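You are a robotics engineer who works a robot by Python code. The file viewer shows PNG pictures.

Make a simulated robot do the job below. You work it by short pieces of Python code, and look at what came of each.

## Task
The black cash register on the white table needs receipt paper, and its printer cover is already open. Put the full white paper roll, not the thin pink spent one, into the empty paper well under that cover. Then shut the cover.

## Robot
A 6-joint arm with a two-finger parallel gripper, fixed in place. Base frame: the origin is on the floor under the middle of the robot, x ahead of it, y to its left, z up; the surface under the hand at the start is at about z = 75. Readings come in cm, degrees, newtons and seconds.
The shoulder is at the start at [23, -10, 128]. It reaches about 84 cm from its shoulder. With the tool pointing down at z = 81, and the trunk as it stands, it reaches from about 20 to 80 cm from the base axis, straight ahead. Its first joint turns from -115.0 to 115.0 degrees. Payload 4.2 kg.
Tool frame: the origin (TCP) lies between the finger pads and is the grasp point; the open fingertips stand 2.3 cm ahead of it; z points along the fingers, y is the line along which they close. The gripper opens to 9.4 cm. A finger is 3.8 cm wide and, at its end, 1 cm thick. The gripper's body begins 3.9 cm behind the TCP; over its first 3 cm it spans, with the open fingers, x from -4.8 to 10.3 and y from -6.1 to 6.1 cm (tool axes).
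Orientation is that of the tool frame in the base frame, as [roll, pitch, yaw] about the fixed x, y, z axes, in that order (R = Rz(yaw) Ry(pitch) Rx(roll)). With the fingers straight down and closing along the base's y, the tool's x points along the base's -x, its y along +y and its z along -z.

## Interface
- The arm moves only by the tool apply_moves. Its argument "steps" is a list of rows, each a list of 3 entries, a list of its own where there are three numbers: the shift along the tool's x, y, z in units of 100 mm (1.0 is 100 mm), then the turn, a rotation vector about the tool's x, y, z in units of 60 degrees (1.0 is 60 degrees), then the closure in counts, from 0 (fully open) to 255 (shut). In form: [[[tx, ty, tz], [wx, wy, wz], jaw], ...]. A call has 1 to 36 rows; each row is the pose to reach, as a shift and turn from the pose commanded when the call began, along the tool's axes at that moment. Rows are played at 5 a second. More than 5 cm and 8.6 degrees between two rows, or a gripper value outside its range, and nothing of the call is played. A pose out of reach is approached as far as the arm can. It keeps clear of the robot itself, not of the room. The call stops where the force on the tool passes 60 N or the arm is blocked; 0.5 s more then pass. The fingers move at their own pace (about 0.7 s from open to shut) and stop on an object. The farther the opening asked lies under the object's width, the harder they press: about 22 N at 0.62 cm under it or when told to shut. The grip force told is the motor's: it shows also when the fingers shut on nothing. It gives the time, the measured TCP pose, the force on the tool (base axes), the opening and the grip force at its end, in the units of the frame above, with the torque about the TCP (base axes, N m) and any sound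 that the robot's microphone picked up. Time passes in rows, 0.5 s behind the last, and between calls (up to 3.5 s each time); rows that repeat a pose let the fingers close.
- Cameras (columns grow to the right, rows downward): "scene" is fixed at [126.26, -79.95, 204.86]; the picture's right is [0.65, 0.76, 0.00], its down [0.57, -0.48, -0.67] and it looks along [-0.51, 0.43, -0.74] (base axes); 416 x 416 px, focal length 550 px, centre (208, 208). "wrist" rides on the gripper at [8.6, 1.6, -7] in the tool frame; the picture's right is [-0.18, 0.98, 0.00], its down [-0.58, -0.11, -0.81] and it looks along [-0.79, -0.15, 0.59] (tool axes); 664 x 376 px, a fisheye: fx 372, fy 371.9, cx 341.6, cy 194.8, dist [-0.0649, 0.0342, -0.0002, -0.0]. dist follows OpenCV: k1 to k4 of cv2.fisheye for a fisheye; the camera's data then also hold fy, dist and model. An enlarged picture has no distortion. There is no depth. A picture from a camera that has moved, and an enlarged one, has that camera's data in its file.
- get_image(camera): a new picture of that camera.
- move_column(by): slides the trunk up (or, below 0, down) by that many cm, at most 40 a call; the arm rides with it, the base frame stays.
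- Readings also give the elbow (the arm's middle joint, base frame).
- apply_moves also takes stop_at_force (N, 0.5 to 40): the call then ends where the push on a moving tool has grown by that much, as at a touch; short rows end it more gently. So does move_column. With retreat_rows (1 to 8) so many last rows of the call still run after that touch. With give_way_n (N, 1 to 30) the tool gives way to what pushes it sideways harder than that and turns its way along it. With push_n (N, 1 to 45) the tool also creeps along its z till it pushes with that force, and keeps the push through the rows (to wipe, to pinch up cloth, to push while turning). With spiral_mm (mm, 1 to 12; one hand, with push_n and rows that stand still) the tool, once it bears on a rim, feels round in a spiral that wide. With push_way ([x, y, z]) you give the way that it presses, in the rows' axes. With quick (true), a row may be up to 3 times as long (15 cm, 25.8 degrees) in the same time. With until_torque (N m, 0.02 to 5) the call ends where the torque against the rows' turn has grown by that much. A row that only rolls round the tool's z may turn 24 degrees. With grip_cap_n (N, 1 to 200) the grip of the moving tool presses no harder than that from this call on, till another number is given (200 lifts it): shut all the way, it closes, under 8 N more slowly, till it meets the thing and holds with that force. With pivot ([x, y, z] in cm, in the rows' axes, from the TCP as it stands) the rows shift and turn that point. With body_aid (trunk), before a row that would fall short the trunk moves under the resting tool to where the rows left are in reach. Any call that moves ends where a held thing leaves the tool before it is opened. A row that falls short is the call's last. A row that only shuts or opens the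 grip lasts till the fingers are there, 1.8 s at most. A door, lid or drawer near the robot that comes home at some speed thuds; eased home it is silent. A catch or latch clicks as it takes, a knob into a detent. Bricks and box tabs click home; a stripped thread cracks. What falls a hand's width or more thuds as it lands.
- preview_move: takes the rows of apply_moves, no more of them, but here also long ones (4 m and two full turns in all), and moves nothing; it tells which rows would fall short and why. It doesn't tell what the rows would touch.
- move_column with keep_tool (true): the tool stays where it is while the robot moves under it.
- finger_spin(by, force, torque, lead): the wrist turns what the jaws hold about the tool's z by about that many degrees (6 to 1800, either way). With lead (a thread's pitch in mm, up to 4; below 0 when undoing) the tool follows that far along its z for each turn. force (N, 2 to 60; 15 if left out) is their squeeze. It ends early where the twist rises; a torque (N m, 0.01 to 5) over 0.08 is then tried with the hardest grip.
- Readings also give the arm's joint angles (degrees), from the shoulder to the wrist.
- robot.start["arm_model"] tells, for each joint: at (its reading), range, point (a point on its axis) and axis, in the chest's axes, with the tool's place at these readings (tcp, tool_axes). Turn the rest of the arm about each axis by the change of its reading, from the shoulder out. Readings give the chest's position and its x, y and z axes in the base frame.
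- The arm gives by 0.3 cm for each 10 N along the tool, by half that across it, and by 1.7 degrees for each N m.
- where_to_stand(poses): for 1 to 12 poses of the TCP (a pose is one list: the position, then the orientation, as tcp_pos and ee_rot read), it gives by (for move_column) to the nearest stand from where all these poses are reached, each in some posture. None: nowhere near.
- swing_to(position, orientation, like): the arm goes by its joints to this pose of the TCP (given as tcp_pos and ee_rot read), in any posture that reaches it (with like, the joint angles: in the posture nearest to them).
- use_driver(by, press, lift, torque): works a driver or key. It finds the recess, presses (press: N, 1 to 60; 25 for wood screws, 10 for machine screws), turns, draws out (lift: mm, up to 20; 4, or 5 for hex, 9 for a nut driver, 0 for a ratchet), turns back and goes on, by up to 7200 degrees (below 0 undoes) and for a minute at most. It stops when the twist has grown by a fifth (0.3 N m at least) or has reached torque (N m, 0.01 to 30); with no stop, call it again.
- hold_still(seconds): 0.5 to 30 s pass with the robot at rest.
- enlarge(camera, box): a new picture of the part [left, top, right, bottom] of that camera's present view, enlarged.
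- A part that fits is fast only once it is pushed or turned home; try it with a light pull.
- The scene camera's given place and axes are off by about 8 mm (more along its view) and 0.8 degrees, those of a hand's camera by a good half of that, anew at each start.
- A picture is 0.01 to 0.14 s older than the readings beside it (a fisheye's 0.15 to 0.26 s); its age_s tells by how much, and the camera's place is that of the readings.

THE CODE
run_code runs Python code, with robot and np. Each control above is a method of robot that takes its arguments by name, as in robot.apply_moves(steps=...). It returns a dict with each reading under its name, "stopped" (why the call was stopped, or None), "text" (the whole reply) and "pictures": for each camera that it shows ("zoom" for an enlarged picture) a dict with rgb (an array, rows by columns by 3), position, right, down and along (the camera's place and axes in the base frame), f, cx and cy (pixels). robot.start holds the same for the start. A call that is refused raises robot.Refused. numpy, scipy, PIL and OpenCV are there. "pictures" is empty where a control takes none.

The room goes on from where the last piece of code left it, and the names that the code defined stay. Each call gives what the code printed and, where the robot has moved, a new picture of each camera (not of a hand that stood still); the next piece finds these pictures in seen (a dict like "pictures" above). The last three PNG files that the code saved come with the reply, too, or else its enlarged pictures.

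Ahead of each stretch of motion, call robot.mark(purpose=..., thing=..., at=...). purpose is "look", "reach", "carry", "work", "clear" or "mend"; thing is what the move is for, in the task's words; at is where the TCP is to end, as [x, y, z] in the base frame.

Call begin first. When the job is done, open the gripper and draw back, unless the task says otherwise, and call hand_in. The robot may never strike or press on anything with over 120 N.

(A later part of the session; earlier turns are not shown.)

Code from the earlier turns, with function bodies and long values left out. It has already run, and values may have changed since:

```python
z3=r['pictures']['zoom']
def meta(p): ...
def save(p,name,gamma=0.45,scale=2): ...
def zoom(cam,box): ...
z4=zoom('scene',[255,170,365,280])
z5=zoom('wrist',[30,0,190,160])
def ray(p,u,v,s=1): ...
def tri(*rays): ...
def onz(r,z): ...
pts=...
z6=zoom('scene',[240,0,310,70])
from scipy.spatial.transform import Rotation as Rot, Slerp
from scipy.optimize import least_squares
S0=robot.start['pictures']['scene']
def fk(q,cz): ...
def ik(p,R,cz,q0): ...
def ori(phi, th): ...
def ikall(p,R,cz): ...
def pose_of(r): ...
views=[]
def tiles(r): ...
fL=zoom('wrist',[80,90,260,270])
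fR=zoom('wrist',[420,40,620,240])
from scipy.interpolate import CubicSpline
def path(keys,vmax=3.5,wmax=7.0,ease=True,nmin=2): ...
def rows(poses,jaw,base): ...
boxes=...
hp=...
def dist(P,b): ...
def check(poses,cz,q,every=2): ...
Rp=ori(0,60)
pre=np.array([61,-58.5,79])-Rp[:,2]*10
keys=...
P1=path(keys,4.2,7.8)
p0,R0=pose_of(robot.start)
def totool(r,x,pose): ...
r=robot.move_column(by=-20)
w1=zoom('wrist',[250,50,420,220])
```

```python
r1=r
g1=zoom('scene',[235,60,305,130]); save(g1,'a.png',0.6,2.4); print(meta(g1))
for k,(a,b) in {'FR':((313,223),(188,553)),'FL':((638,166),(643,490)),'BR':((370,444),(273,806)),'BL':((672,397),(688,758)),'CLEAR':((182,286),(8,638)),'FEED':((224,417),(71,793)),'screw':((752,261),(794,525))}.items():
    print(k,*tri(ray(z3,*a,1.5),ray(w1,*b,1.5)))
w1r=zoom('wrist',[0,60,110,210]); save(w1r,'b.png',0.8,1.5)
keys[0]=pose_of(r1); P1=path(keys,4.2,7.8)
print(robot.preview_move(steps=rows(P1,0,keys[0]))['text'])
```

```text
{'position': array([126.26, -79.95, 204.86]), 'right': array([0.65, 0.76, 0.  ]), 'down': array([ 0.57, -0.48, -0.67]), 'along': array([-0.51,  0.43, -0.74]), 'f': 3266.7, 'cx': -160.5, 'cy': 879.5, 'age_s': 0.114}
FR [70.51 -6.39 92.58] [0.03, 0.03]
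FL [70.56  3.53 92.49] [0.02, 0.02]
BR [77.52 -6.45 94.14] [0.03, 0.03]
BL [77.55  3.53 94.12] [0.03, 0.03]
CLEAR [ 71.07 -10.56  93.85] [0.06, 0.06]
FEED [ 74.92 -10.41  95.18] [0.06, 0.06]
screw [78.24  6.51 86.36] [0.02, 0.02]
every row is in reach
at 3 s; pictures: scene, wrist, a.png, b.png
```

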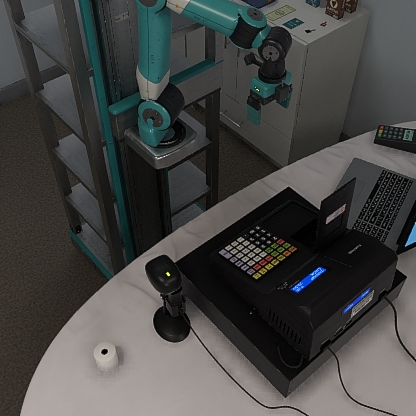

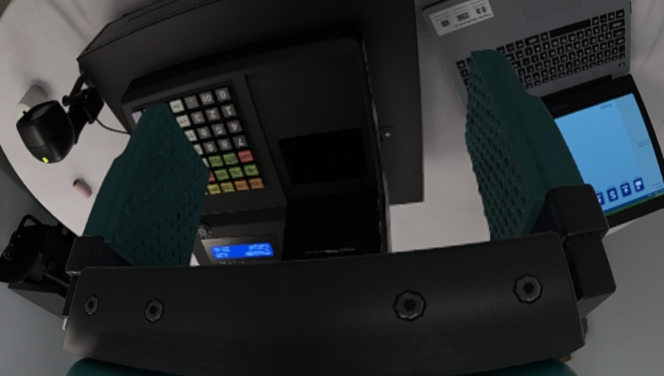

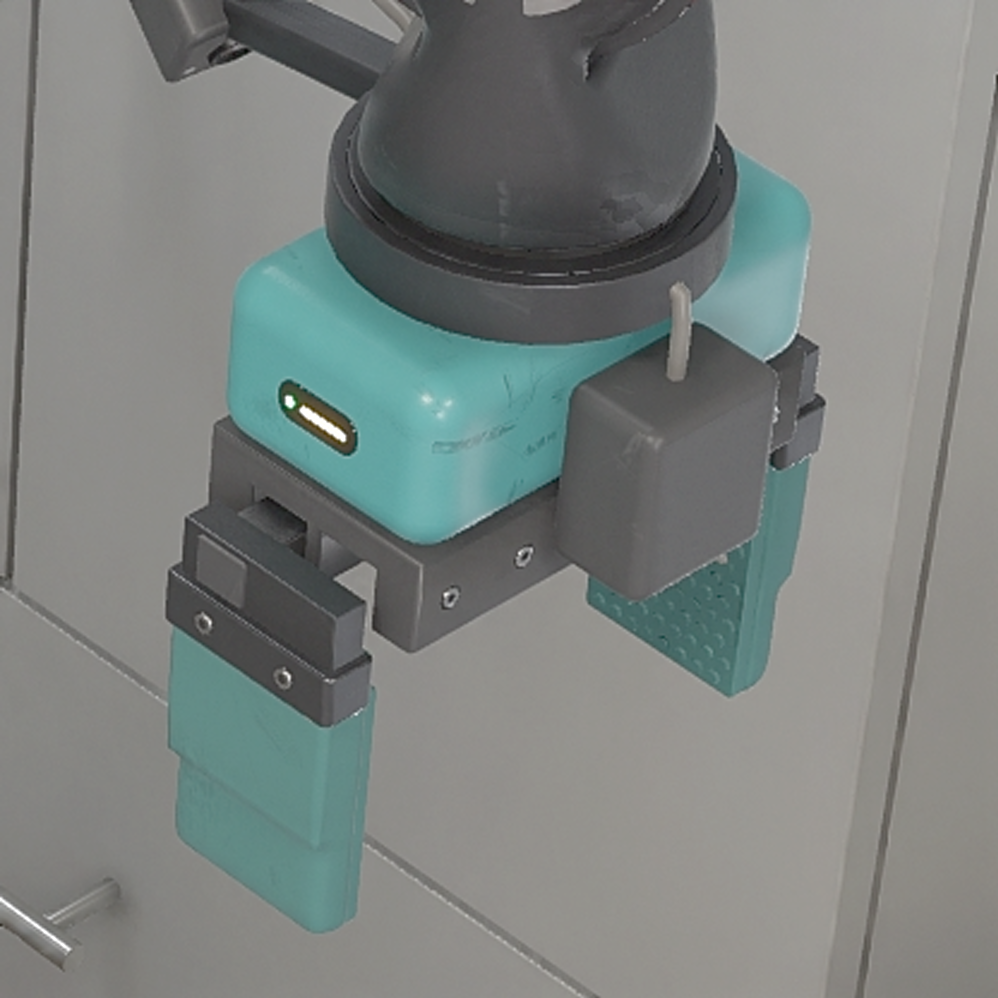

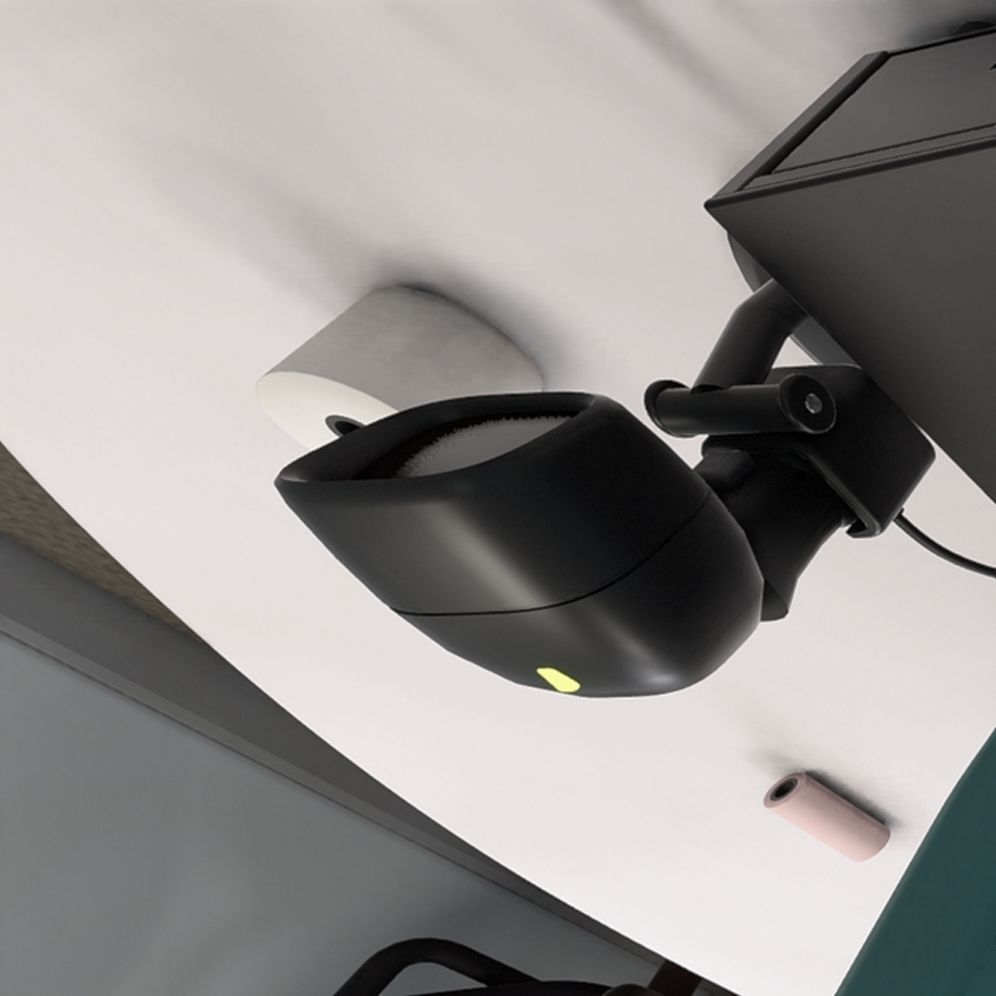

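```python
pre=np.array([54,-58.3,87.])
keys=[pose_of(r1),(np.array([54,-28,112]),ori(100,10)),(np.array([51,-54,101]),ori(35,38)),(pre,Rp)]
P1=path(keys,4.2,7.8)
check(P1,108,r1['joint angles'],4)
robot.mark(purpose='reach',thing='full white paper roll',at=[61,-58.3,79])
r=robot.apply_moves(steps=rows(P1,0,keys[0])); print(r['text']); r2=r
w2=zoom('wrist',[240,0,440,200]); save(w2,'a.png',1,1.5); print(meta(w2))
g2=zoom('scene',[45,290,145,390]); save(g2,'b.png',0.7,2.4); print(meta(g2))
```

```text
0 [ 50.18   3.96 116.32] [-27.  -5.   0. 118.  -1.  66.  30.] 0.0 {}
4 [ 52.48  -7.26 115.07] [ -1.  -4.   0. 121.  -8.  66.  39.] 0.0 {}
8 [ 54.   -19.83 113.38] [ 24.   3.   0. 116. -14.  66.  50.] 0.0 {}
12 [ 53.56 -33.07 110.99] [ 47.  15.   0. 106. -28.  65.  67.] 0.0 {}
16 [ 51.7  -45.75 107.1 ] [ 68.  34.   0.  89. -54.  61.  98.] 0.0 {'scanner': (8.4, 15.4)}
20 [ 51.07 -54.55 100.21] [ 77.  52.   0.  75. -64.  48. 122.] 0.0 {'scanner': (6.4, 15.1)}
24 [ 53.24 -57.88  89.85] [ 80.  63.   0.  82. -59.  15. 120.] 0.0 {'scanner': (7.8, 13.2)}
26 [ 54.  -58.3  87. ] [ 79.  68.   0.  83. -59.   6. 120.] 0.0 {'scanner': (8.5, 12.6)}
time: 8.8
tcp_pos: [54.03, -58.32, 86.84]
ee_rot: [179.9, -59.7, 0.2]
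ft_force: [0.4, 0.2, -1.2]
wrist_torque: [0.01, -0.02, 0.01]
gripper_width: 9.4
grip_force: 0.0
joint angles: [79.3, 67.6, 0.0, 83.1, -58.6, 6.1, 120.5]
elbow: [29.43, -42.85, 117.87]
joints allow a turn about the tool's z of: [50.0, -290.0]
trunk travel left (down, up): [-67.5, 31.5]
chest position: [23.04, 0.02, 107.9]
chest axes: [[1.0, 0.0, 0.0], [0.0, 1.0, 0.0001], [0.0, -0.0001, 1.0]]
{'position': array([ 52.38, -59.74,  97.91]), 'right': array([-0.09, -0.98, -0.16]), 'down': array([-0.99,  0.11, -0.1 ]), 'along': array([ 0.11,  0.15, -0.98]), 'f': 1063.1, 'cx': 337.5, 'cy': 648.1, 'age_s': 0.167}
{'position': array([126.26, -79.95, 204.86]), 'right': array([0.65, 0.76, 0.  ]), 'down': array([ 0.57, -0.48, -0.67]), 'along': array([-0.51,  0.43, -0.74]), 'f': 2286.7, 'cx': 678.1, 'cy': -341.1, 'age_s': 0.106}
at 9 s; pictures: scene, wrist, a.png, b.png
```

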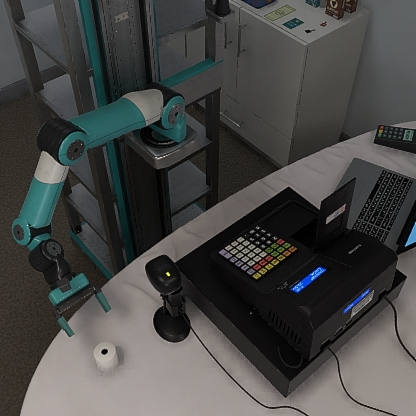

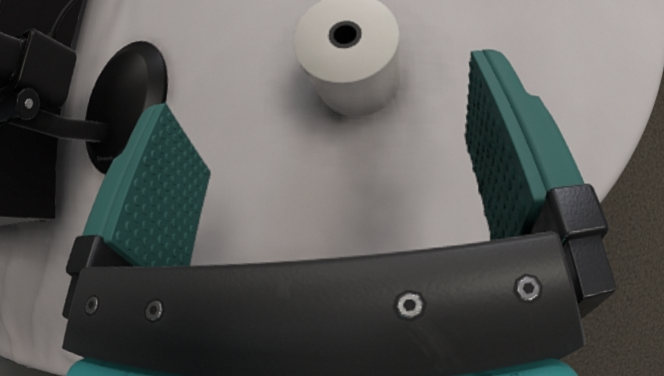

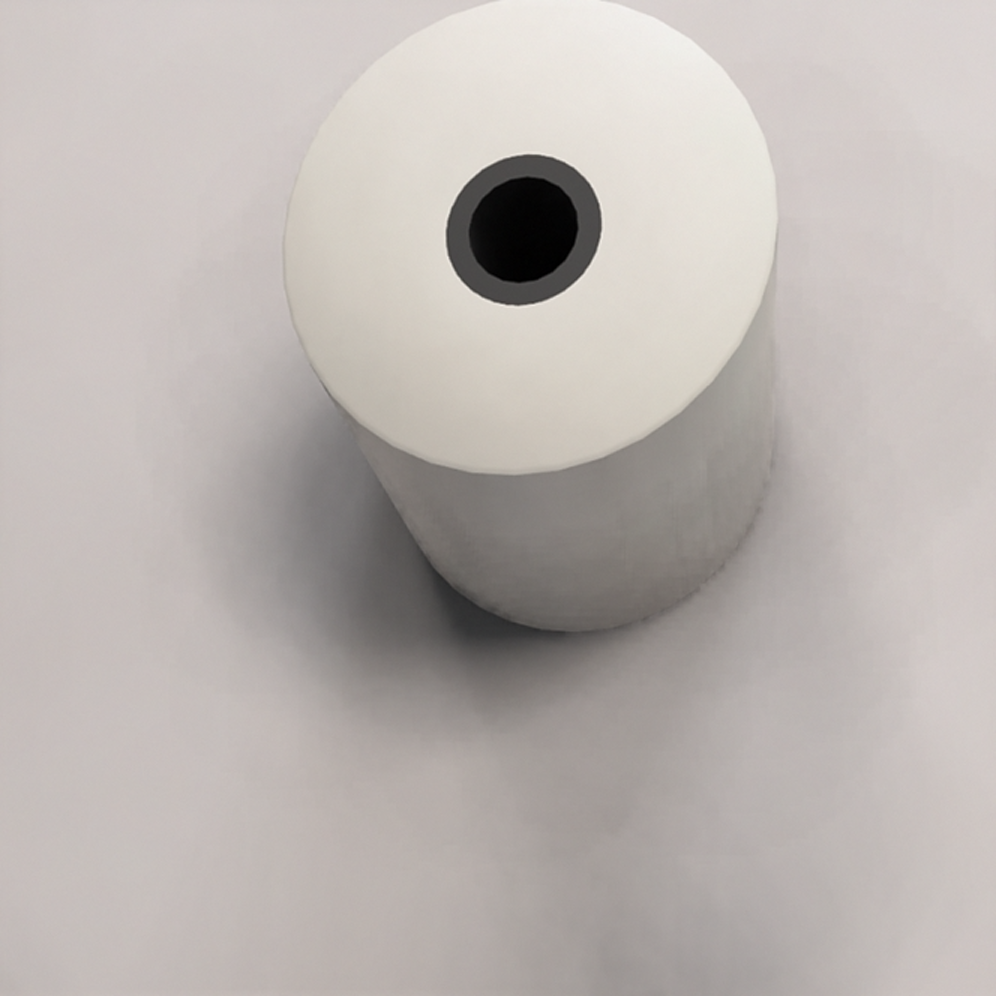

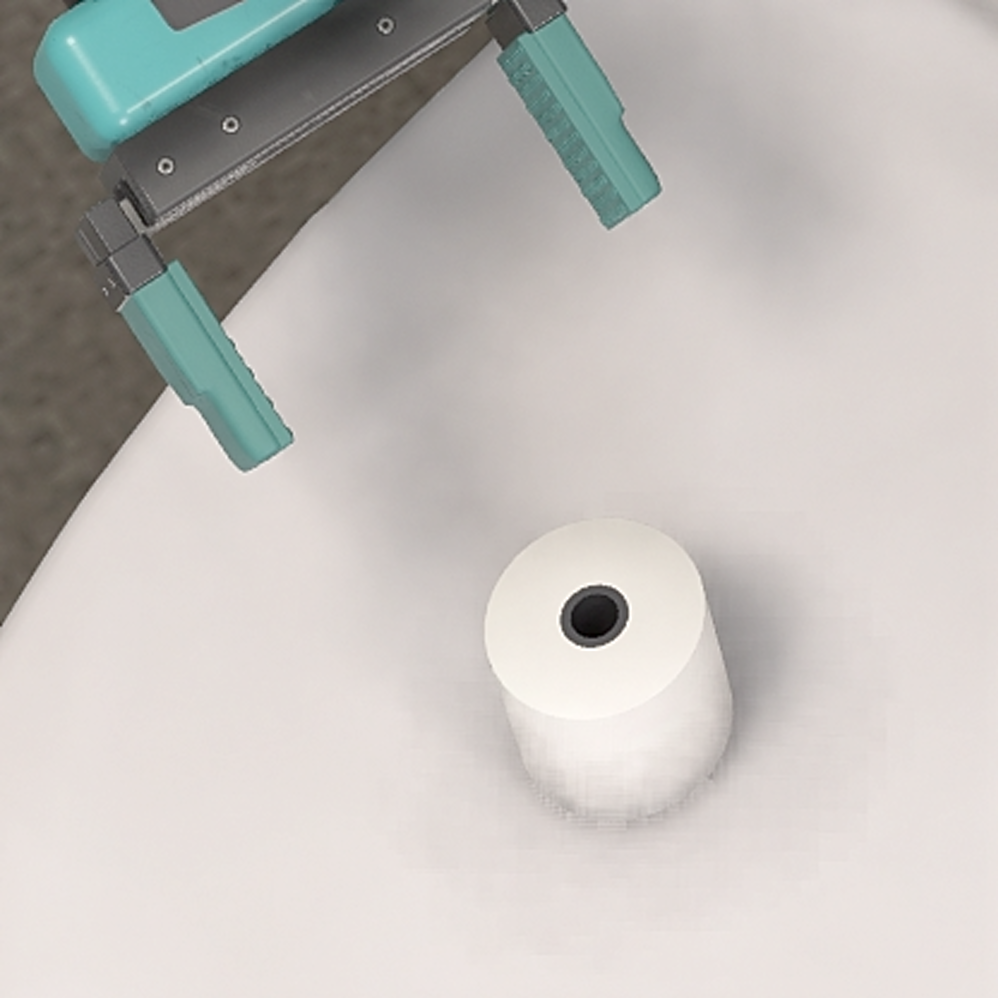

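```python
sL=zoom('wrist',[70,255,180,365]); sR=zoom('wrist',[390,215,550,375])
save(sL,'a.png',0.6,1.5); save(sR,'b.png',0.6,1.5)
w2s=zoom('wrist',[0,80,150,240]); save(w2s,'c.png',0.5,1.5)
```

```text
at 9 s; pictures: a.png, b.png, c.png
```

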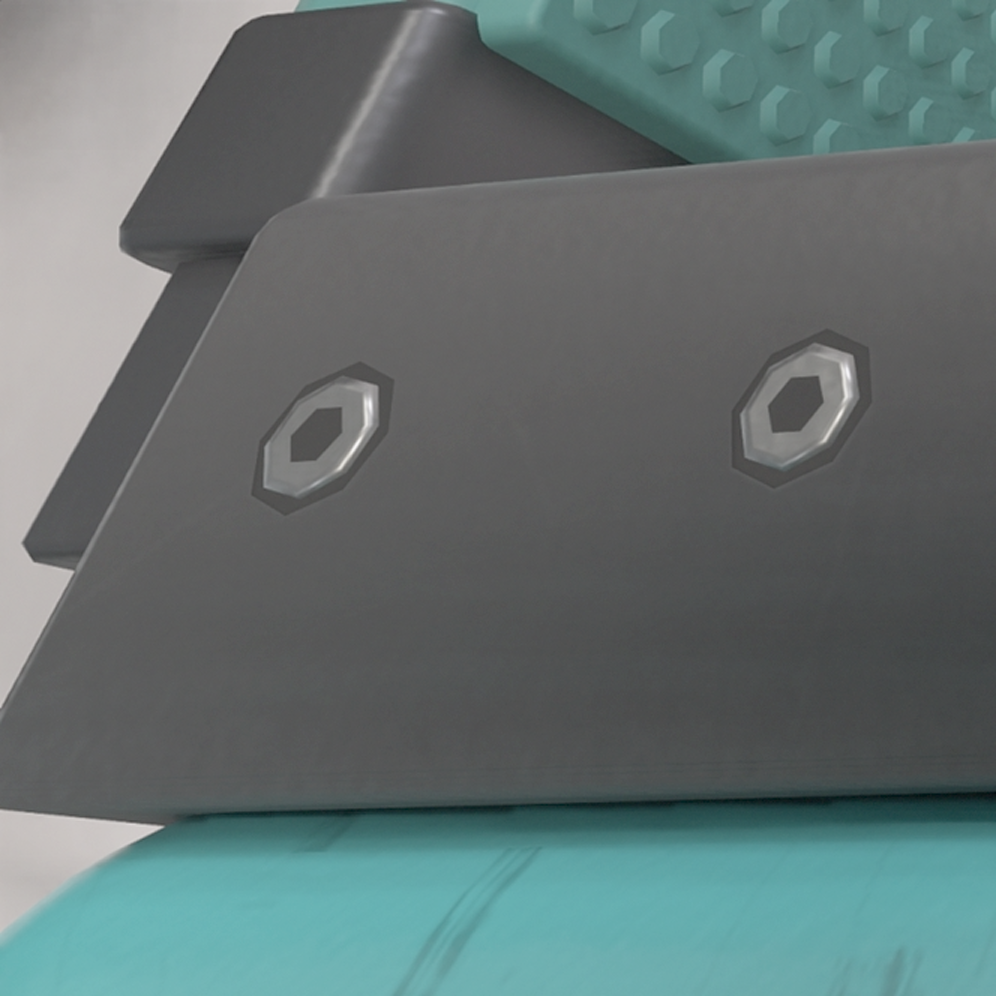

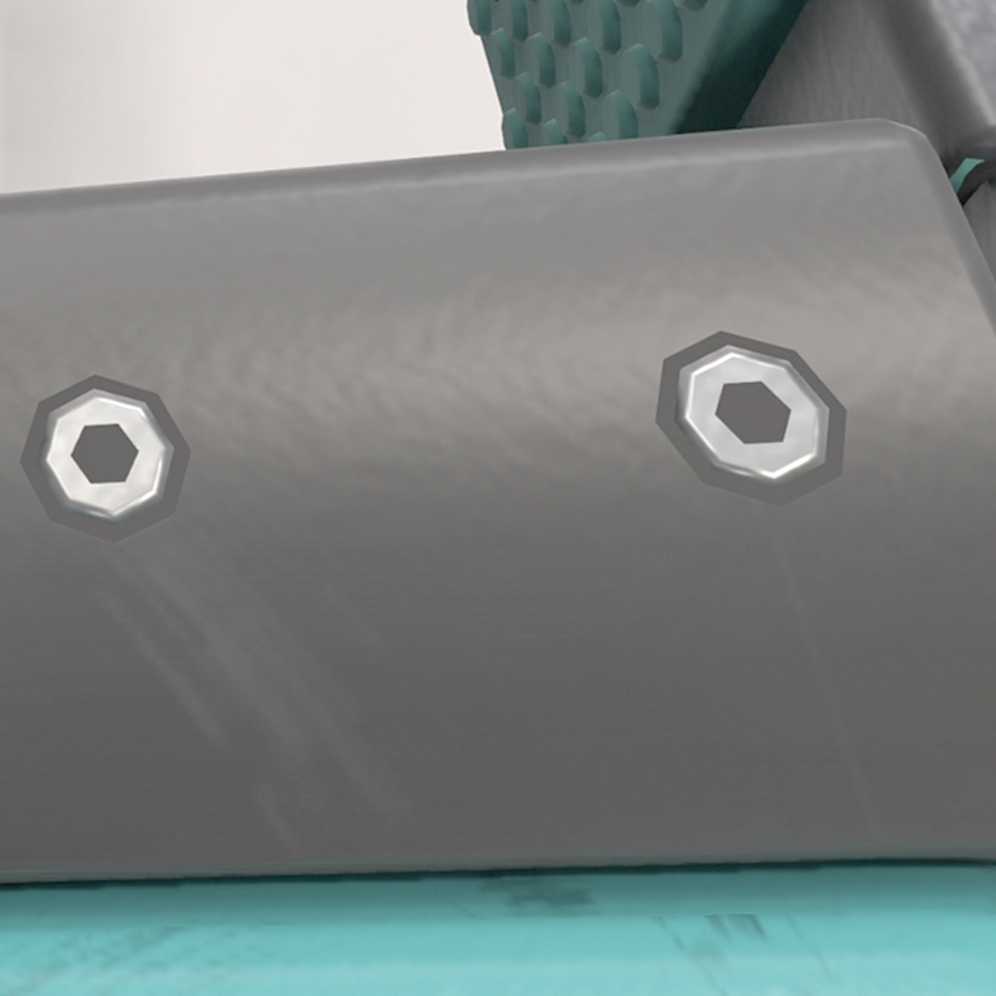

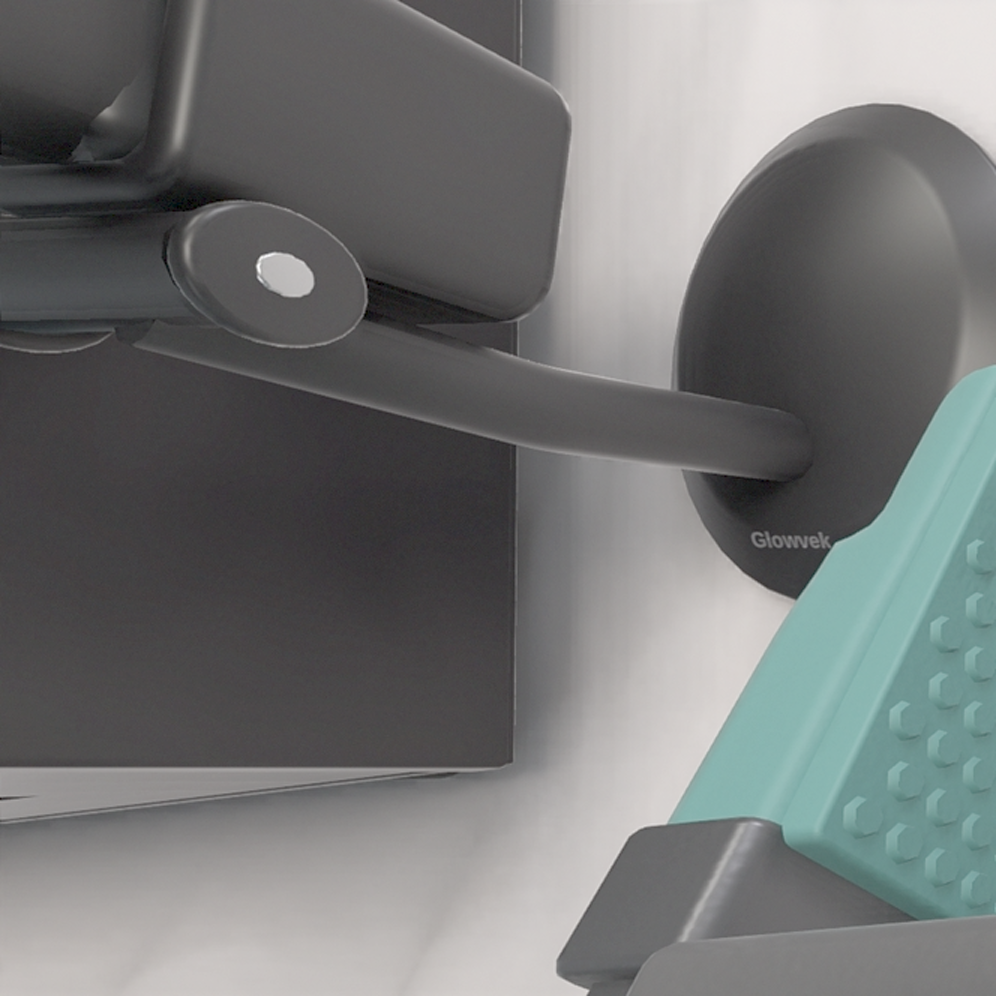

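```python
def camR(p): return Rot.from_matrix(np.c_[p['right'],p['down'],p['along']]).as_matrix()
POSE=[pose_of(robot.start),pose_of(r1),pose_of(r2)]
Rm=Rot.from_matrix([POSE[i][1].T@camR(p) for i,p in enumerate((z3,w1,w2))]).mean().as_matrix()
tm=np.mean([POSE[i][1].T@(p['position']-POSE[i][0]) for i,p in enumerate((z3,w1,w2))],0); print(tm)
Rs0=camR(S0); ts0=S0['position']
def cd(p,u,v,s):
    d=np.array([(u/s-p['cx'])/p['f'],(v/s-p['cy'])/p['f'],1]); return d/np.linalg.norm(d)
OBS=[] # name, cam, pose index, dir, sigma(rad)
def ob(n,c,i,p,uv,s,sig=None): OBS.append((n,c,i,cd(p,*uv,s),sig or (0.0004 if c=='s' else 0.001)))
for k,(a,b) in pts.items():
    f=2.5 if k in('covTR','covTL','hingeR') else 1
    ob(k,'s',0,z4,a,2.5,.0004*f); ob(k,'w',0,z3,b,1.5,.001*f)
ob('wellBL','w',0,z3,(672,397),1.5); ob('scr','w',0,z3,(752,261),1.5)
for k,b in {'wellFR':(188,553),'wellFL':(643,490),'wellBR':(273,806),'wellBL':(688,758),'FEED':(71,793),'scr':(794,525)}.items(): ob(k,'w',1,w1,b,1.5)
ob('roll','s',0,g2,(594.5,616),2.4); ob('roll','w',0,z5,(399,458),1.5); ob('roll','w',2,w2,(523.5,231),1.5)
ob('pin','w',0,z5,(723,416),1.5); ob('pin','w',1,w1r,(813,404),1.5)
ob('led','w',0,z5,(582,566),1.5); ob('led','w',1,w1r,(558,679),1.5)
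ob('pink','w',0,fL,(191,260),1.5); ob('pink','w',1,w1r,(785,790),1.5)
for n,p,uv in [('T+-1',sL,(316,435)),('T+-2',sL,(796,404)),('T++2',sR,(105,453)),('T++1',sR,(753,412))]: ob(n,'w',2,p,uv,1.5)
for n,uv in [('T++1',(166,166)),('T++2',(231,124)),('T+-2',(386,25))]: ob(n,'s',2,g2,uv,2.4)
ob('T--1','s',0,z6,(481,407),2.4);ob('T--2','s',0,z6,(562,367),2.4)
ob('T--1','s',1,g1,(449,597),2.4);ob('T--2','s',1,g1,(523,555),2.4)
ob('F+-','w',0,fL,(552,177),1.5,.004);ob('F--','w',0,fL,(785,490),1.5,.004);ob('F++','w',0,fR,(206,241),1.5,.004)
ob('F++','s',0,z6,(625,502),2.4,.0007);ob('F-+','s',0,z6,(785,595),2.4,.0007);ob('F++','s',1,g1,(587,602),2.4,.0007);ob('F-+','s',1,g1,(729,697),2.4,.0007)
ob('G+-','w',0,fL,(277,413),1.5,.003);ob('G++','w',0,fR,(474,391),1.5,.003);ob('G+-','s',0,z6,(162,616),2.4,.0007);ob('G+-','s',1,g1,(168,747),2.4,.0007)
CAL={}
def ba():
    names=sorted({o[0] for o in OBS if not(o[0][0] in 'TFG' and o[0][1] in '+-')})
    NP=len(POSE)
    def cams(x):
        return (ts0+x[0:3],Rs0@Rot.from_rotvec(x[3:6]*np.pi/180).as_matrix()),(tm+x[6:9],Rm@Rot.from_rotvec(x[9:12]*np.pi/180).as_matrix())
    def poses(x):
        return [(POSE[i][0]+x[22+6*i:25+6*i],POSE[i][1]@Rot.from_rotvec(x[25+6*i:28+6*i]*np.pi/180).as_matrix()) for i in range(NP)]
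    o0=22+6*NP
    x0=np.zeros(o0+3*len(names)); x0[12:22]=[2.2,4.2,2.3,-5.3,1.9,4.8,2.3,1.8,6,0]
    for j,n in enumerate(names):
        x0[o0+3*j:o0+3*j+3]=tri(*[((ts0,Rs0@d) if c=='s' else (POSE[i][0]+POSE[i][1]@tm,POSE[i][1]@Rm@d)) for m,c,i,d,s in OBS if m==n])[0]
    def f(x):
        S,W=cams(x); PP=poses(x); res=[]
        for n,c,i,d,s in OBS:
            p,R=PP[i]
            if n in names: j=names.index(n); X=x[o0+3*j:o0+3*j+3]
            else:
                sx=1 if n[1]=='+' else -1; sy=1 if n[2]=='+' else -1
                L={'T':[x[12],x[13] if n[-1]=='1' else x[14],x[15]],'F':x[16:19],'G':x[19:22]}[n[0]]
                X=p+R@(np.array(L)*[sx,sy,1])
            o,Rc=S if c=='s' else (p+R@W[0],R@W[1])
            v=Rc.T@(X-o); res+=list((v/np.linalg.norm(v)-d)/s)
        res+=list(x[0:3]/1.0)+list(x[3:6]/.7)+list(x[6:9]/.5)+list(x[9:12]/.45)+list((x[16:19]-[1.87,4.78,2.27])/.07)
        for i in range(NP): res+=list(x[22+6*i:25+6*i]/.06)+list(x[25+6*i:28+6*i]/.08)
        return np.array(res)
    s=least_squares(f,x0,loss='soft_l1',f_scale=2); x=s.x
    sd=np.sqrt(np.diag(np.linalg.inv(s.jac.T@s.jac)))
    print('cost',s.cost,len(s.fun)); print('scene',x[:6],sd[:6]); print('wrist',x[6:12],sd[6:12]); print('tool',x[12:22]); print('poses',x[22:o0])
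    for j,n in enumerate(names): print(n,x[o0+3*j:o0+3*j+3],sd[o0+3*j:o0+3*j+3]); CAL[n]=x[o0+3*j:o0+3*j+3]
    e=np.linalg.norm(s.fun[:3*len(OBS)].reshape(-1,3),axis=1)
    print([(OBS[k][:3],round(e[k],1)) for k in np.where(e>2.2)[0]])
    CAL['S'],CAL['W']=cams(x)
ba()
def cray(p,uv,s,pose=None):
    d=cd(p,*uv,s)
    if pose is None: return CAL['S'][0],CAL['S'][1]@d
    return pose[0]+pose[1]@CAL['W'][0],pose[1]@CAL['W'][1]@d
C=CAL['roll']
rad=[np.linalg.norm(onz(cray(w2,uv,1.5,POSE[2]),C[2])-C) for uv in [(283,255),(500,474),(777,200),(690,37),(345,90),(686,410)]]; print(rad)
for z in (74.6,75,75.4): print(z,[round(np.linalg.norm(onz(cray(w2,uv,1.5,POSE[2]),z)[:2]-C[:2]),2) for uv in [(570,632),(470,602),(700,590)]])
```

```text
[ 8.59  1.63 -6.96]
cost 6.510613866585566 222
scene [ 0.2  -0.49  0.31 -0.32 -0.03 -0.03] [0.4  0.44 0.39 0.22 0.17 0.07]
wrist [-0.94  0.47  0.45 -0.37  0.24  0.06] [0.06 0.02 0.1  0.15 0.1  0.08]
tool [ 2.63  3.94  2.16 -4.86  1.86  4.78  2.24  1.87  6.03  0.06]
poses [-0.   -0.   -0.04 -0.01  0.02 -0.03  0.02  0.02  0.04  0.01 -0.03 -0.01 -0.02 -0.01  0.   -0.   -0.    0.  ]
1 [ 65.97 -10.05  92.3 ] [0.09 0.07 0.12]
7 [70.03 -9.99 93.33] [0.09 0.08 0.12]
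CLEAR [72.13 -9.98 93.82] [0.09 0.08 0.12]
FEED [76.21 -9.92 94.85] [0.09 0.08 0.11]
covTL [ 79.58   4.84 113.33] [0.14 0.13 0.16]
covTR [ 79.52  -7.03 113.31] [0.14 0.14 0.16]
hingeR [80.74 -7.08 94.89] [0.15 0.15 0.2 ]
lcd1 [ 85.61 -11.08  98.28] [0.09 0.1  0.13]
lcd2 [ 87.64 -11.11  99.21] [0.09 0.11 0.13]
led [ 62.82 -38.92  96.17] [0.17 0.32 0.28]
pin [ 61.69 -35.43  85.17] [0.18 0.36 0.41]
pink [ 88.48 -70.47  75.91] [0.54 0.88 0.69]
roll [ 61.89 -59.01  80.59] [0.09 0.06 0.12]
scr [79.44  7.07 86.18] [0.32 0.09 0.37]
wellBL [78.73  4.07 93.92] [0.26 0.09 0.26]
wellBR [78.7  -5.91 93.94] [0.09 0.08 0.12]
wellFL [71.76  4.04 92.2 ] [0.1  0.07 0.12]
wellFR [71.79 -5.9  92.21] [0.09 0.07 0.11]
[]
[np.float64(2.6802695496016677), np.float64(2.6733101572333875), np.float64(2.6723253947658048), np.float64(2.7005623003032335), np.float64(2.704330041391405), np.float64(2.6967298750722812)]
74.6 [np.float64(2.55), np.float64(2.62), np.float64(2.61)]
75 [np.float64(2.67), np.float64(2.68), np.float64(2.72)]
75.4 [np.float64(2.79), np.float64(2.75), np.float64(2.83)]
at 9 s; pictures: none, as the robot has not moved
```

```python
def go(r,ks,jaw,vmax=3.5,wmax=7.0,tail=(),**kw):
    b=pose_of(r); P=path([b]+[(np.array(p,float),R) for p,R in ks],vmax,wmax)
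    J=list(np.broadcast_to(jaw(len(P)) if callable(jaw) else jaw,(len(P),)))+list(tail); P=P+[P[-1]]*len(tail)
    out=robot.apply_moves(steps=rows(P,J,b),**kw); print(len(P),'rows'); print(out['text']); return out
pk=[61.1,-59.0,78.75]
robot.mark(purpose='reach',thing='full white paper roll',at=pk)
r=go(r2,[(pk,Rp)],0,vmax=1.8,tail=(0,255,255,255,255)); r3=r
g3=zoom('scene',[55,305,145,395]); save(g3,'b.png',0.7,2.4)
w3=zoom('wrist',[200,0,480,280]); save(w3,'a.png',1,1.5)
```

```text
13 rows
time: 12.0
tcp_pos: [61.33, -58.97, 78.88]
ee_rot: [-179.8, -60.5, -0.1]
ft_force: [-0.7, 0.2, 1.2]
mean force: [-0.17, 0.17, 0.39]
wrist_torque: [0.0, -0.03, -0.02]
gripper_width: 5.36
grip_force: 21.6
joint angles: [71.6, 83.2, 0.0, 62.6, -55.8, 2.9, 128.3]
elbow: [34.27, -43.67, 108.51]
joints allow a turn about the tool's z of: [40.0, -300.0]
trunk travel left (down, up): [-67.5, 31.5]
chest position: [23.04, 0.03, 107.9]
chest axes: [[1.0, 0.0, 0.0], [0.0, 1.0, 0.0001], [0.0, -0.0001, 1.0]]
at 12 s; pictures: scene, wrist, b.png, a.png
```

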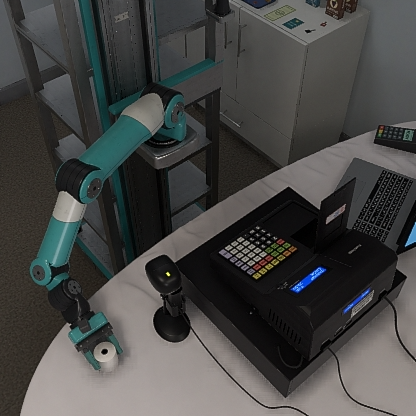

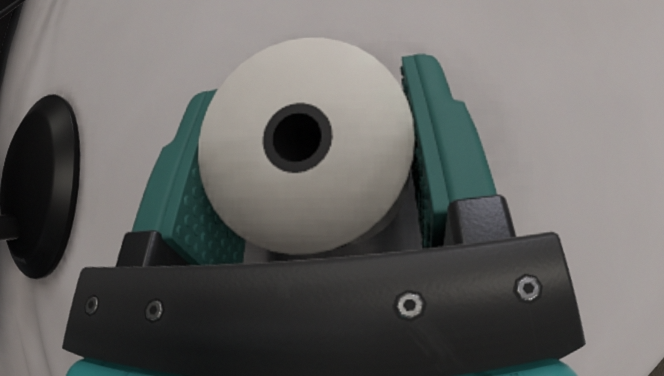

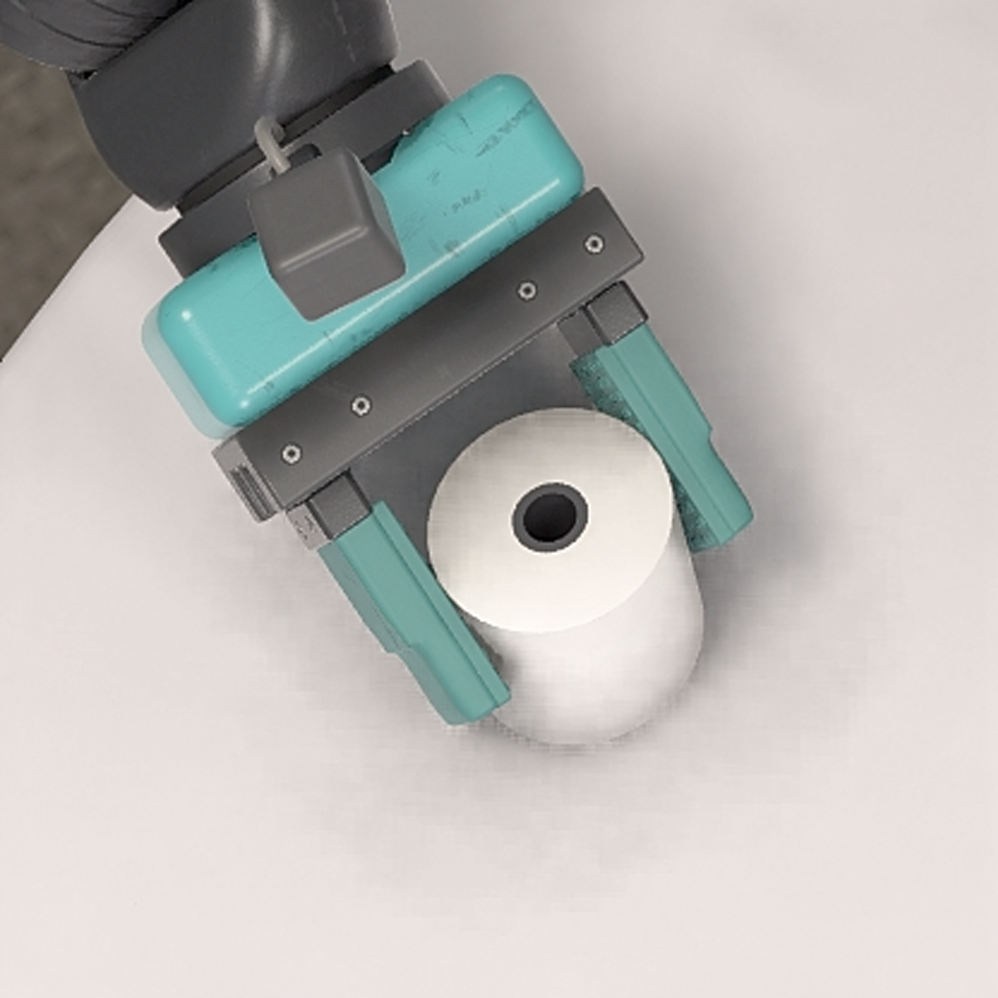

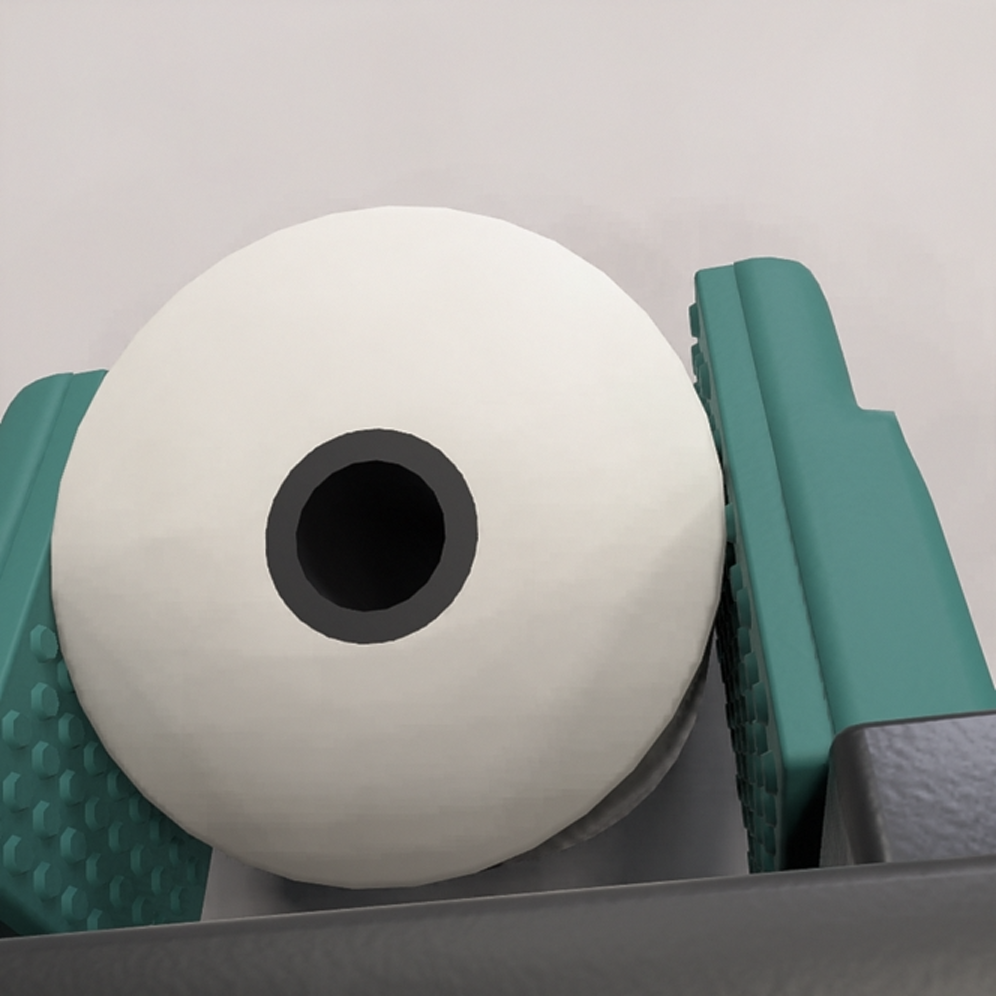

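```python
def compose(a,b): return a[0]+a[1]@b[0],a[1]@b[1]
def inv(a): return -a[1].T@a[0],a[1].T
cmd=compose((pre,Rp),compose(inv(pose_of(r2)),(np.array(pk),Rp))); print(cmd[0],Rot.from_matrix(cmd[1]).as_euler('xyz',degrees=True))
POSE.append(pose_of(r3))
for n,uv in [('T++1',(291,454)),('T++2',(361,406)),('T+-2',(527,290)),('T+-1',(594,244))]: ob(n,'s',3,g3,uv,2.4)
ob('roll3','s',3,g3,(550,517),2.4); ob('roll3','w',3,w3,(372,537),1.5,.002)
ba()
for xy in ([57,-56],[55,-60],[53,-62],[56,-63]):
    for phi in (10,25,40,55):
        R=ori(phi,-30); p=np.array(xy+[78.3])
        print(xy,phi,end=' '); check([(p,R)],108,[40,72,0,68,38,37,76])
```

```text
[ 61.11 -58.99  78.95] [-179.9  -60.3   -0.2]
cost 7.2503284239065975 246
scene [ 0.17 -0.5   0.22 -0.29 -0.02 -0.01] [0.39 0.43 0.36 0.22 0.17 0.07]
wrist [-0.95  0.47  0.45 -0.37  0.22  0.06] [0.05 0.02 0.1  0.15 0.09 0.08]
tool [ 2.63  3.94  2.16 -4.85  1.86  4.78  2.24  1.87  6.03  0.06]
poses [ 0.   -0.01 -0.04 -0.01  0.02 -0.03  0.02  0.01  0.04  0.01 -0.03 -0.01 -0.04  0.01  0.02 -0.01 -0.   -0.    0.02 -0.02 -0.02  0.01 -0.    0.  ]
1 [ 65.94 -10.06  92.32] [0.09 0.07 0.12]
7 [ 70.01 -10.    93.35] [0.09 0.07 0.12]
CLEAR [72.11 -9.99 93.83] [0.09 0.07 0.12]
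FEED [76.18 -9.92 94.86] [0.09 0.08 0.11]
covTL [ 79.56   4.82 113.32] [0.14 0.13 0.16]
covTR [ 79.5   -7.04 113.3 ] [0.14 0.13 0.16]
hingeR [80.71 -7.09 94.9 ] [0.14 0.14 0.2 ]
lcd1 [ 85.58 -11.09  98.28] [0.09 0.1  0.13]
lcd2 [ 87.61 -11.12  99.21] [0.09 0.1  0.13]
led [ 62.8  -38.91  96.18] [0.16 0.32 0.28]
pin [ 61.66 -35.42  85.19] [0.18 0.36 0.41]
pink [ 88.42 -70.44  75.95] [0.54 0.88 0.69]
roll [ 61.86 -58.98  80.62] [0.09 0.05 0.11]
roll3 [ 61.86 -59.    80.66] [0.09 0.06 0.13]
scr [79.41  7.05 86.2 ] [0.32 0.09 0.37]
wellBL [78.7   4.05 93.92] [0.26 0.08 0.26]
wellBR [78.68 -5.92 93.95] [0.09 0.08 0.12]
wellFL [71.74  4.02 92.21] [0.1  0.07 0.12]
wellFR [71.77 -5.91 92.23] [0.09 0.07 0.11]
[]
[57, -56] 10 0 [ 57.  -56.   78.3] [40. 88.  0. 34. 59. 64. 77.] 0.93 {'table': (0.4, 7.8), 'scanner': (4.8, -4.4), 'reg': (21.8, 7.8)}
[57, -56] 25 0 [ 57.  -56.   78.3] [39. 82.  0. 47. 49. 53. 76.] 0.0 {'table': (0.4, 7.6), 'scanner': (3.7, -4.4)}
[57, -56] 40 0 [ 57.  -56.   78.3] [40. 76.  0. 62. 40. 40. 73.] 0.0 {'table': (0.4, 7.6), 'scanner': (1.0, -4.9)}
[57, -56] 55 0 [ 57.  -56.   78.3] [40. 72.  0. 72. 34. 28. 66.] 0.0 {'table': (0.4, 7.6), 'scanner': (0.0, -5.0)}
[55, -60] 10 0 [ 55.  -60.   78.3] [44. 89.  0. 31. 57. 62. 74.] 1.82 {'table': (0.4, 7.9), 'scanner': (8.8, -3.3)}
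[55, -60] 25 0 [ 55.  -60.   78.3] [43. 90.  0. 30. 59. 57. 60.] 0.24 {'table': (0.4, 7.6), 'scanner': (7.7, -4.3), 'reg': (24.7, 9.0)}
[55, -60] 40 0 [ 55.  -60.   78.3] [44. 79.  0. 54. 42. 42. 67.] 0.0 {'table': (0.4, 7.6), 'scanner': (5.0, -2.6)}
[55, -60] 55 0 [ 55.  -60.   78.3] [45. 74.  0. 66. 34. 29. 60.] 0.0 {'table': (0.4, 7.6), 'scanner': (3.0, -2.1)}
[53, -62] 10 0 [ 53.  -62.   78.3] [47. 89.  0. 31. 56. 61. 72.] 1.96 {'table': (0.4, 7.9), 'scanner': (10.8, -2.9)}
[53, -62] 25 0 [ 53.  -62.   78.3] [46. 91.  0. 29. 58. 56. 59.] 0.33 {'table': (0.4, 7.6), 'scanner': (9.7, -3.7)}
[53, -62] 40 0 [ 53.  -62.   78.3] [47. 80.  0. 53. 41. 41. 64.] 0.0 {'table': (0.4, 7.6), 'scanner': (7.0, -1.3)}
[53, -62] 55 0 [ 53.  -62.   78.3] [48. 74.  0. 65. 34. 28. 58.] 0.0 {'table': (0.4, 7.6), 'scanner': (5.0, -1.0)}
[56, -63] 10 0 [ 56.  -63.   78.3] [46. 90.  0. 29. 53. 61. 76.] 3.57 {'table': (0.4, 8.2), 'scanner': (11.8, -2.8)}
[56, -63] 25 0 [ 56.  -63.   78.3] [45. 91.  0. 27. 54. 56. 62.] 1.98 {'table': (0.4, 7.9), 'scanner': (10.7, -3.5)}
[56, -63] 40 0 [ 56.  -63.   78.3] [44. 92.  0. 25. 54. 52. 49.] 0.15 {'table': (0.4, 7.6), 'scanner': (8.0, -4.1)}
[56, -63] 55 0 [ 56.  -63.   78.3] [46. 79.  0. 53. 37. 35. 54.] 0.0 {'table': (0.4, 7.6), 'scanner': (6.0, -1.3)}
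at 12 s; pictures: none, as the robot has not moved
```

```python
sc=zoom('scene',[125,250,225,350]); save(sc,'a.png',0.5,2.4)
boxes['scanner']=([56,-43,75],[68,-35,97]); boxes['scanbase']=([58,-45,75],[70,-33,78])
for xy in ([56,-61],[57,-63],[59,-62],[56,-65]):
    for phi in (70,90,110):
        R=ori(phi,-30); p=np.array(xy+[78.3])
        print(xy,phi,end=' '); check([(p,R)],108,[50,72,0,68,20,17,30])
        print('    regrasp',end=' '); check([(p,ori(phi+90,-10))],108,[55,72,0,68,0,37,-40])
```

```text
[56, -61] 70 0 [ 56.  -61.   78.3] [46. 72.  0. 70. 29. 21. 50.] 0.0 {'table': (0.4, 7.6), 'scanner': (3.9, -0.4), 'scanbase': (4.2, 9.6)}
    regrasp 0 [ 56.  -61.   78.3] [ 60.  71.   0.  65.  -8.  35. -35.] 0.0 {'table': (0.7, 8.8)}
[56, -61] 90 0 [ 56.  -61.   78.3] [49. 68.  0. 79. 19.  8. 34.] 0.0 {'table': (0.4, 7.6), 'scanner': (3.9, 0.3), 'scanbase': (4.2, 9.5)}
    regrasp 0 [ 56.  -61.   78.3] [ 61.  73.   0.  62. -11.  40. -53.] 0.0 {'table': (0.7, 8.8)}
[56, -61] 110 0 [ 56.  -61.   78.3] [54. 66.  0. 84.  8.  1. 14.] 0.0 {'table': (0.4, 7.6), 'scanner': (3.6, 3.1), 'scanbase': (4.7, 10.1)}
    regrasp 0 [ 56.  -61.   78.3] [ 62.  75.   0.  57. -14.  46. -71.] 0.0 {'table': (0.7, 8.8)}
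[57, -63] 70 0 [ 57.  -63.   78.3] [47. 76.  0. 62. 30. 25. 46.] 0.0 {'table': (0.4, 7.6), 'scanner': (5.9, 0.3), 'scanbase': (5.4, 11.1)}
    regrasp 0 [ 57.  -63.   78.3] [ 60.  75.   0.  56.  -9.  41. -34.] 0.0 {'table': (0.7, 8.8)}
[57, -63] 90 0 [ 57.  -63.   78.3] [50. 71.  0. 72. 19. 13. 32.] 0.0 {'table': (0.4, 7.6), 'scanner': (5.9, 1.6), 'scanbase': (5.4, 10.9)}
    regrasp 0 [ 57.  -63.   78.3] [ 61.  77.   0.  51. -13.  46. -52.] 0.0 {'table': (0.7, 8.8)}
[57, -63] 110 0 [ 57.  -63.   78.3] [54. 69.  0. 77.  8.  5. 13.] 0.0 {'table': (0.4, 7.6), 'scanner': (5.4, 4.0), 'scanbase': (5.4, 11.4)}
    regrasp 0 [ 57.  -63.   78.3] [ 62.  80.   0.  45. -16.  52. -69.] 0.0 {'table': (0.7, 8.8)}
[59, -62] 70 0 [ 59.  -62.   78.3] [44. 77.  0. 59. 31. 27. 47.] 0.0 {'table': (0.4, 7.6), 'scanner': (4.9, -0.6), 'scanbase': (4.7, 10.3)}
    regrasp 0 [ 59.  -62.   78.3] [ 58.  76.   0.  55.  -8.  41. -32.] 0.0 {'table': (0.7, 8.8), 'scanner': (11.9, 8.3)}
[59, -62] 90 0 [ 59.  -62.   78.3] [47. 72.  0. 70. 20. 14. 33.] 0.0 {'table': (0.4, 7.6), 'scanner': (4.9, 0.6), 'scanbase': (4.7, 10.1)}
    regrasp 0 [ 59.  -62.   78.3] [ 59.  78.   0.  50. -12.  46. -50.] 0.0 {'table': (0.7, 8.8), 'scanner': (12.9, 9.0)}
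[59, -62] 110 0 [ 59.  -62.   78.3] [52. 69.  0. 76.  9.  6. 15.] 0.0 {'table': (0.4, 7.6), 'scanner': (4.4, 2.4), 'scanbase': (4.4, 10.3)}
    regrasp 0 [ 59.  -62.   78.3] [ 60.  80.   0.  44. -16.  52. -67.] 0.0 {'table': (0.7, 8.8)}
[56, -65] 70 0 [ 56.  -65.   78.3] [49. 77.  0. 58. 29. 26. 44.] 0.0 {'table': (0.4, 7.6), 'scanner': (7.9, 1.4), 'scanbase': (7.0, 12.8)}
    regrasp 0 [ 56.  -65.   78.3] [ 62.  78.   0.  50.  -9.  45. -35.] 0.0 {'table': (0.7, 8.8)}
[56, -65] 90 0 [ 56.  -65.   78.3] [52. 72.  0. 68. 19. 14. 30.] 0.0 {'table': (0.4, 7.6), 'scanner': (7.9, 3.0), 'scanbase': (7.0, 12.6)}
    regrasp 0 [ 56.  -65.   78.3] [ 63.  80.   0.  44. -14.  50. -52.] 0.0 {'table': (0.7, 8.8)}
[56, -65] 110 0 [ 56.  -65.   78.3] [56. 70.  0. 74.  7.  7. 11.] 0.0 {'table': (0.4, 7.6), 'scanner': (7.5, 5.9), 'scanbase': (7.2, 13.2)}
    regrasp 0 [ 56.  -65.   78.3] [ 64.  84.   0.  36. -19.  58. -68.] 0.0 {'table': (0.7, 8.8)}
at 12 s; pictures: a.png
```

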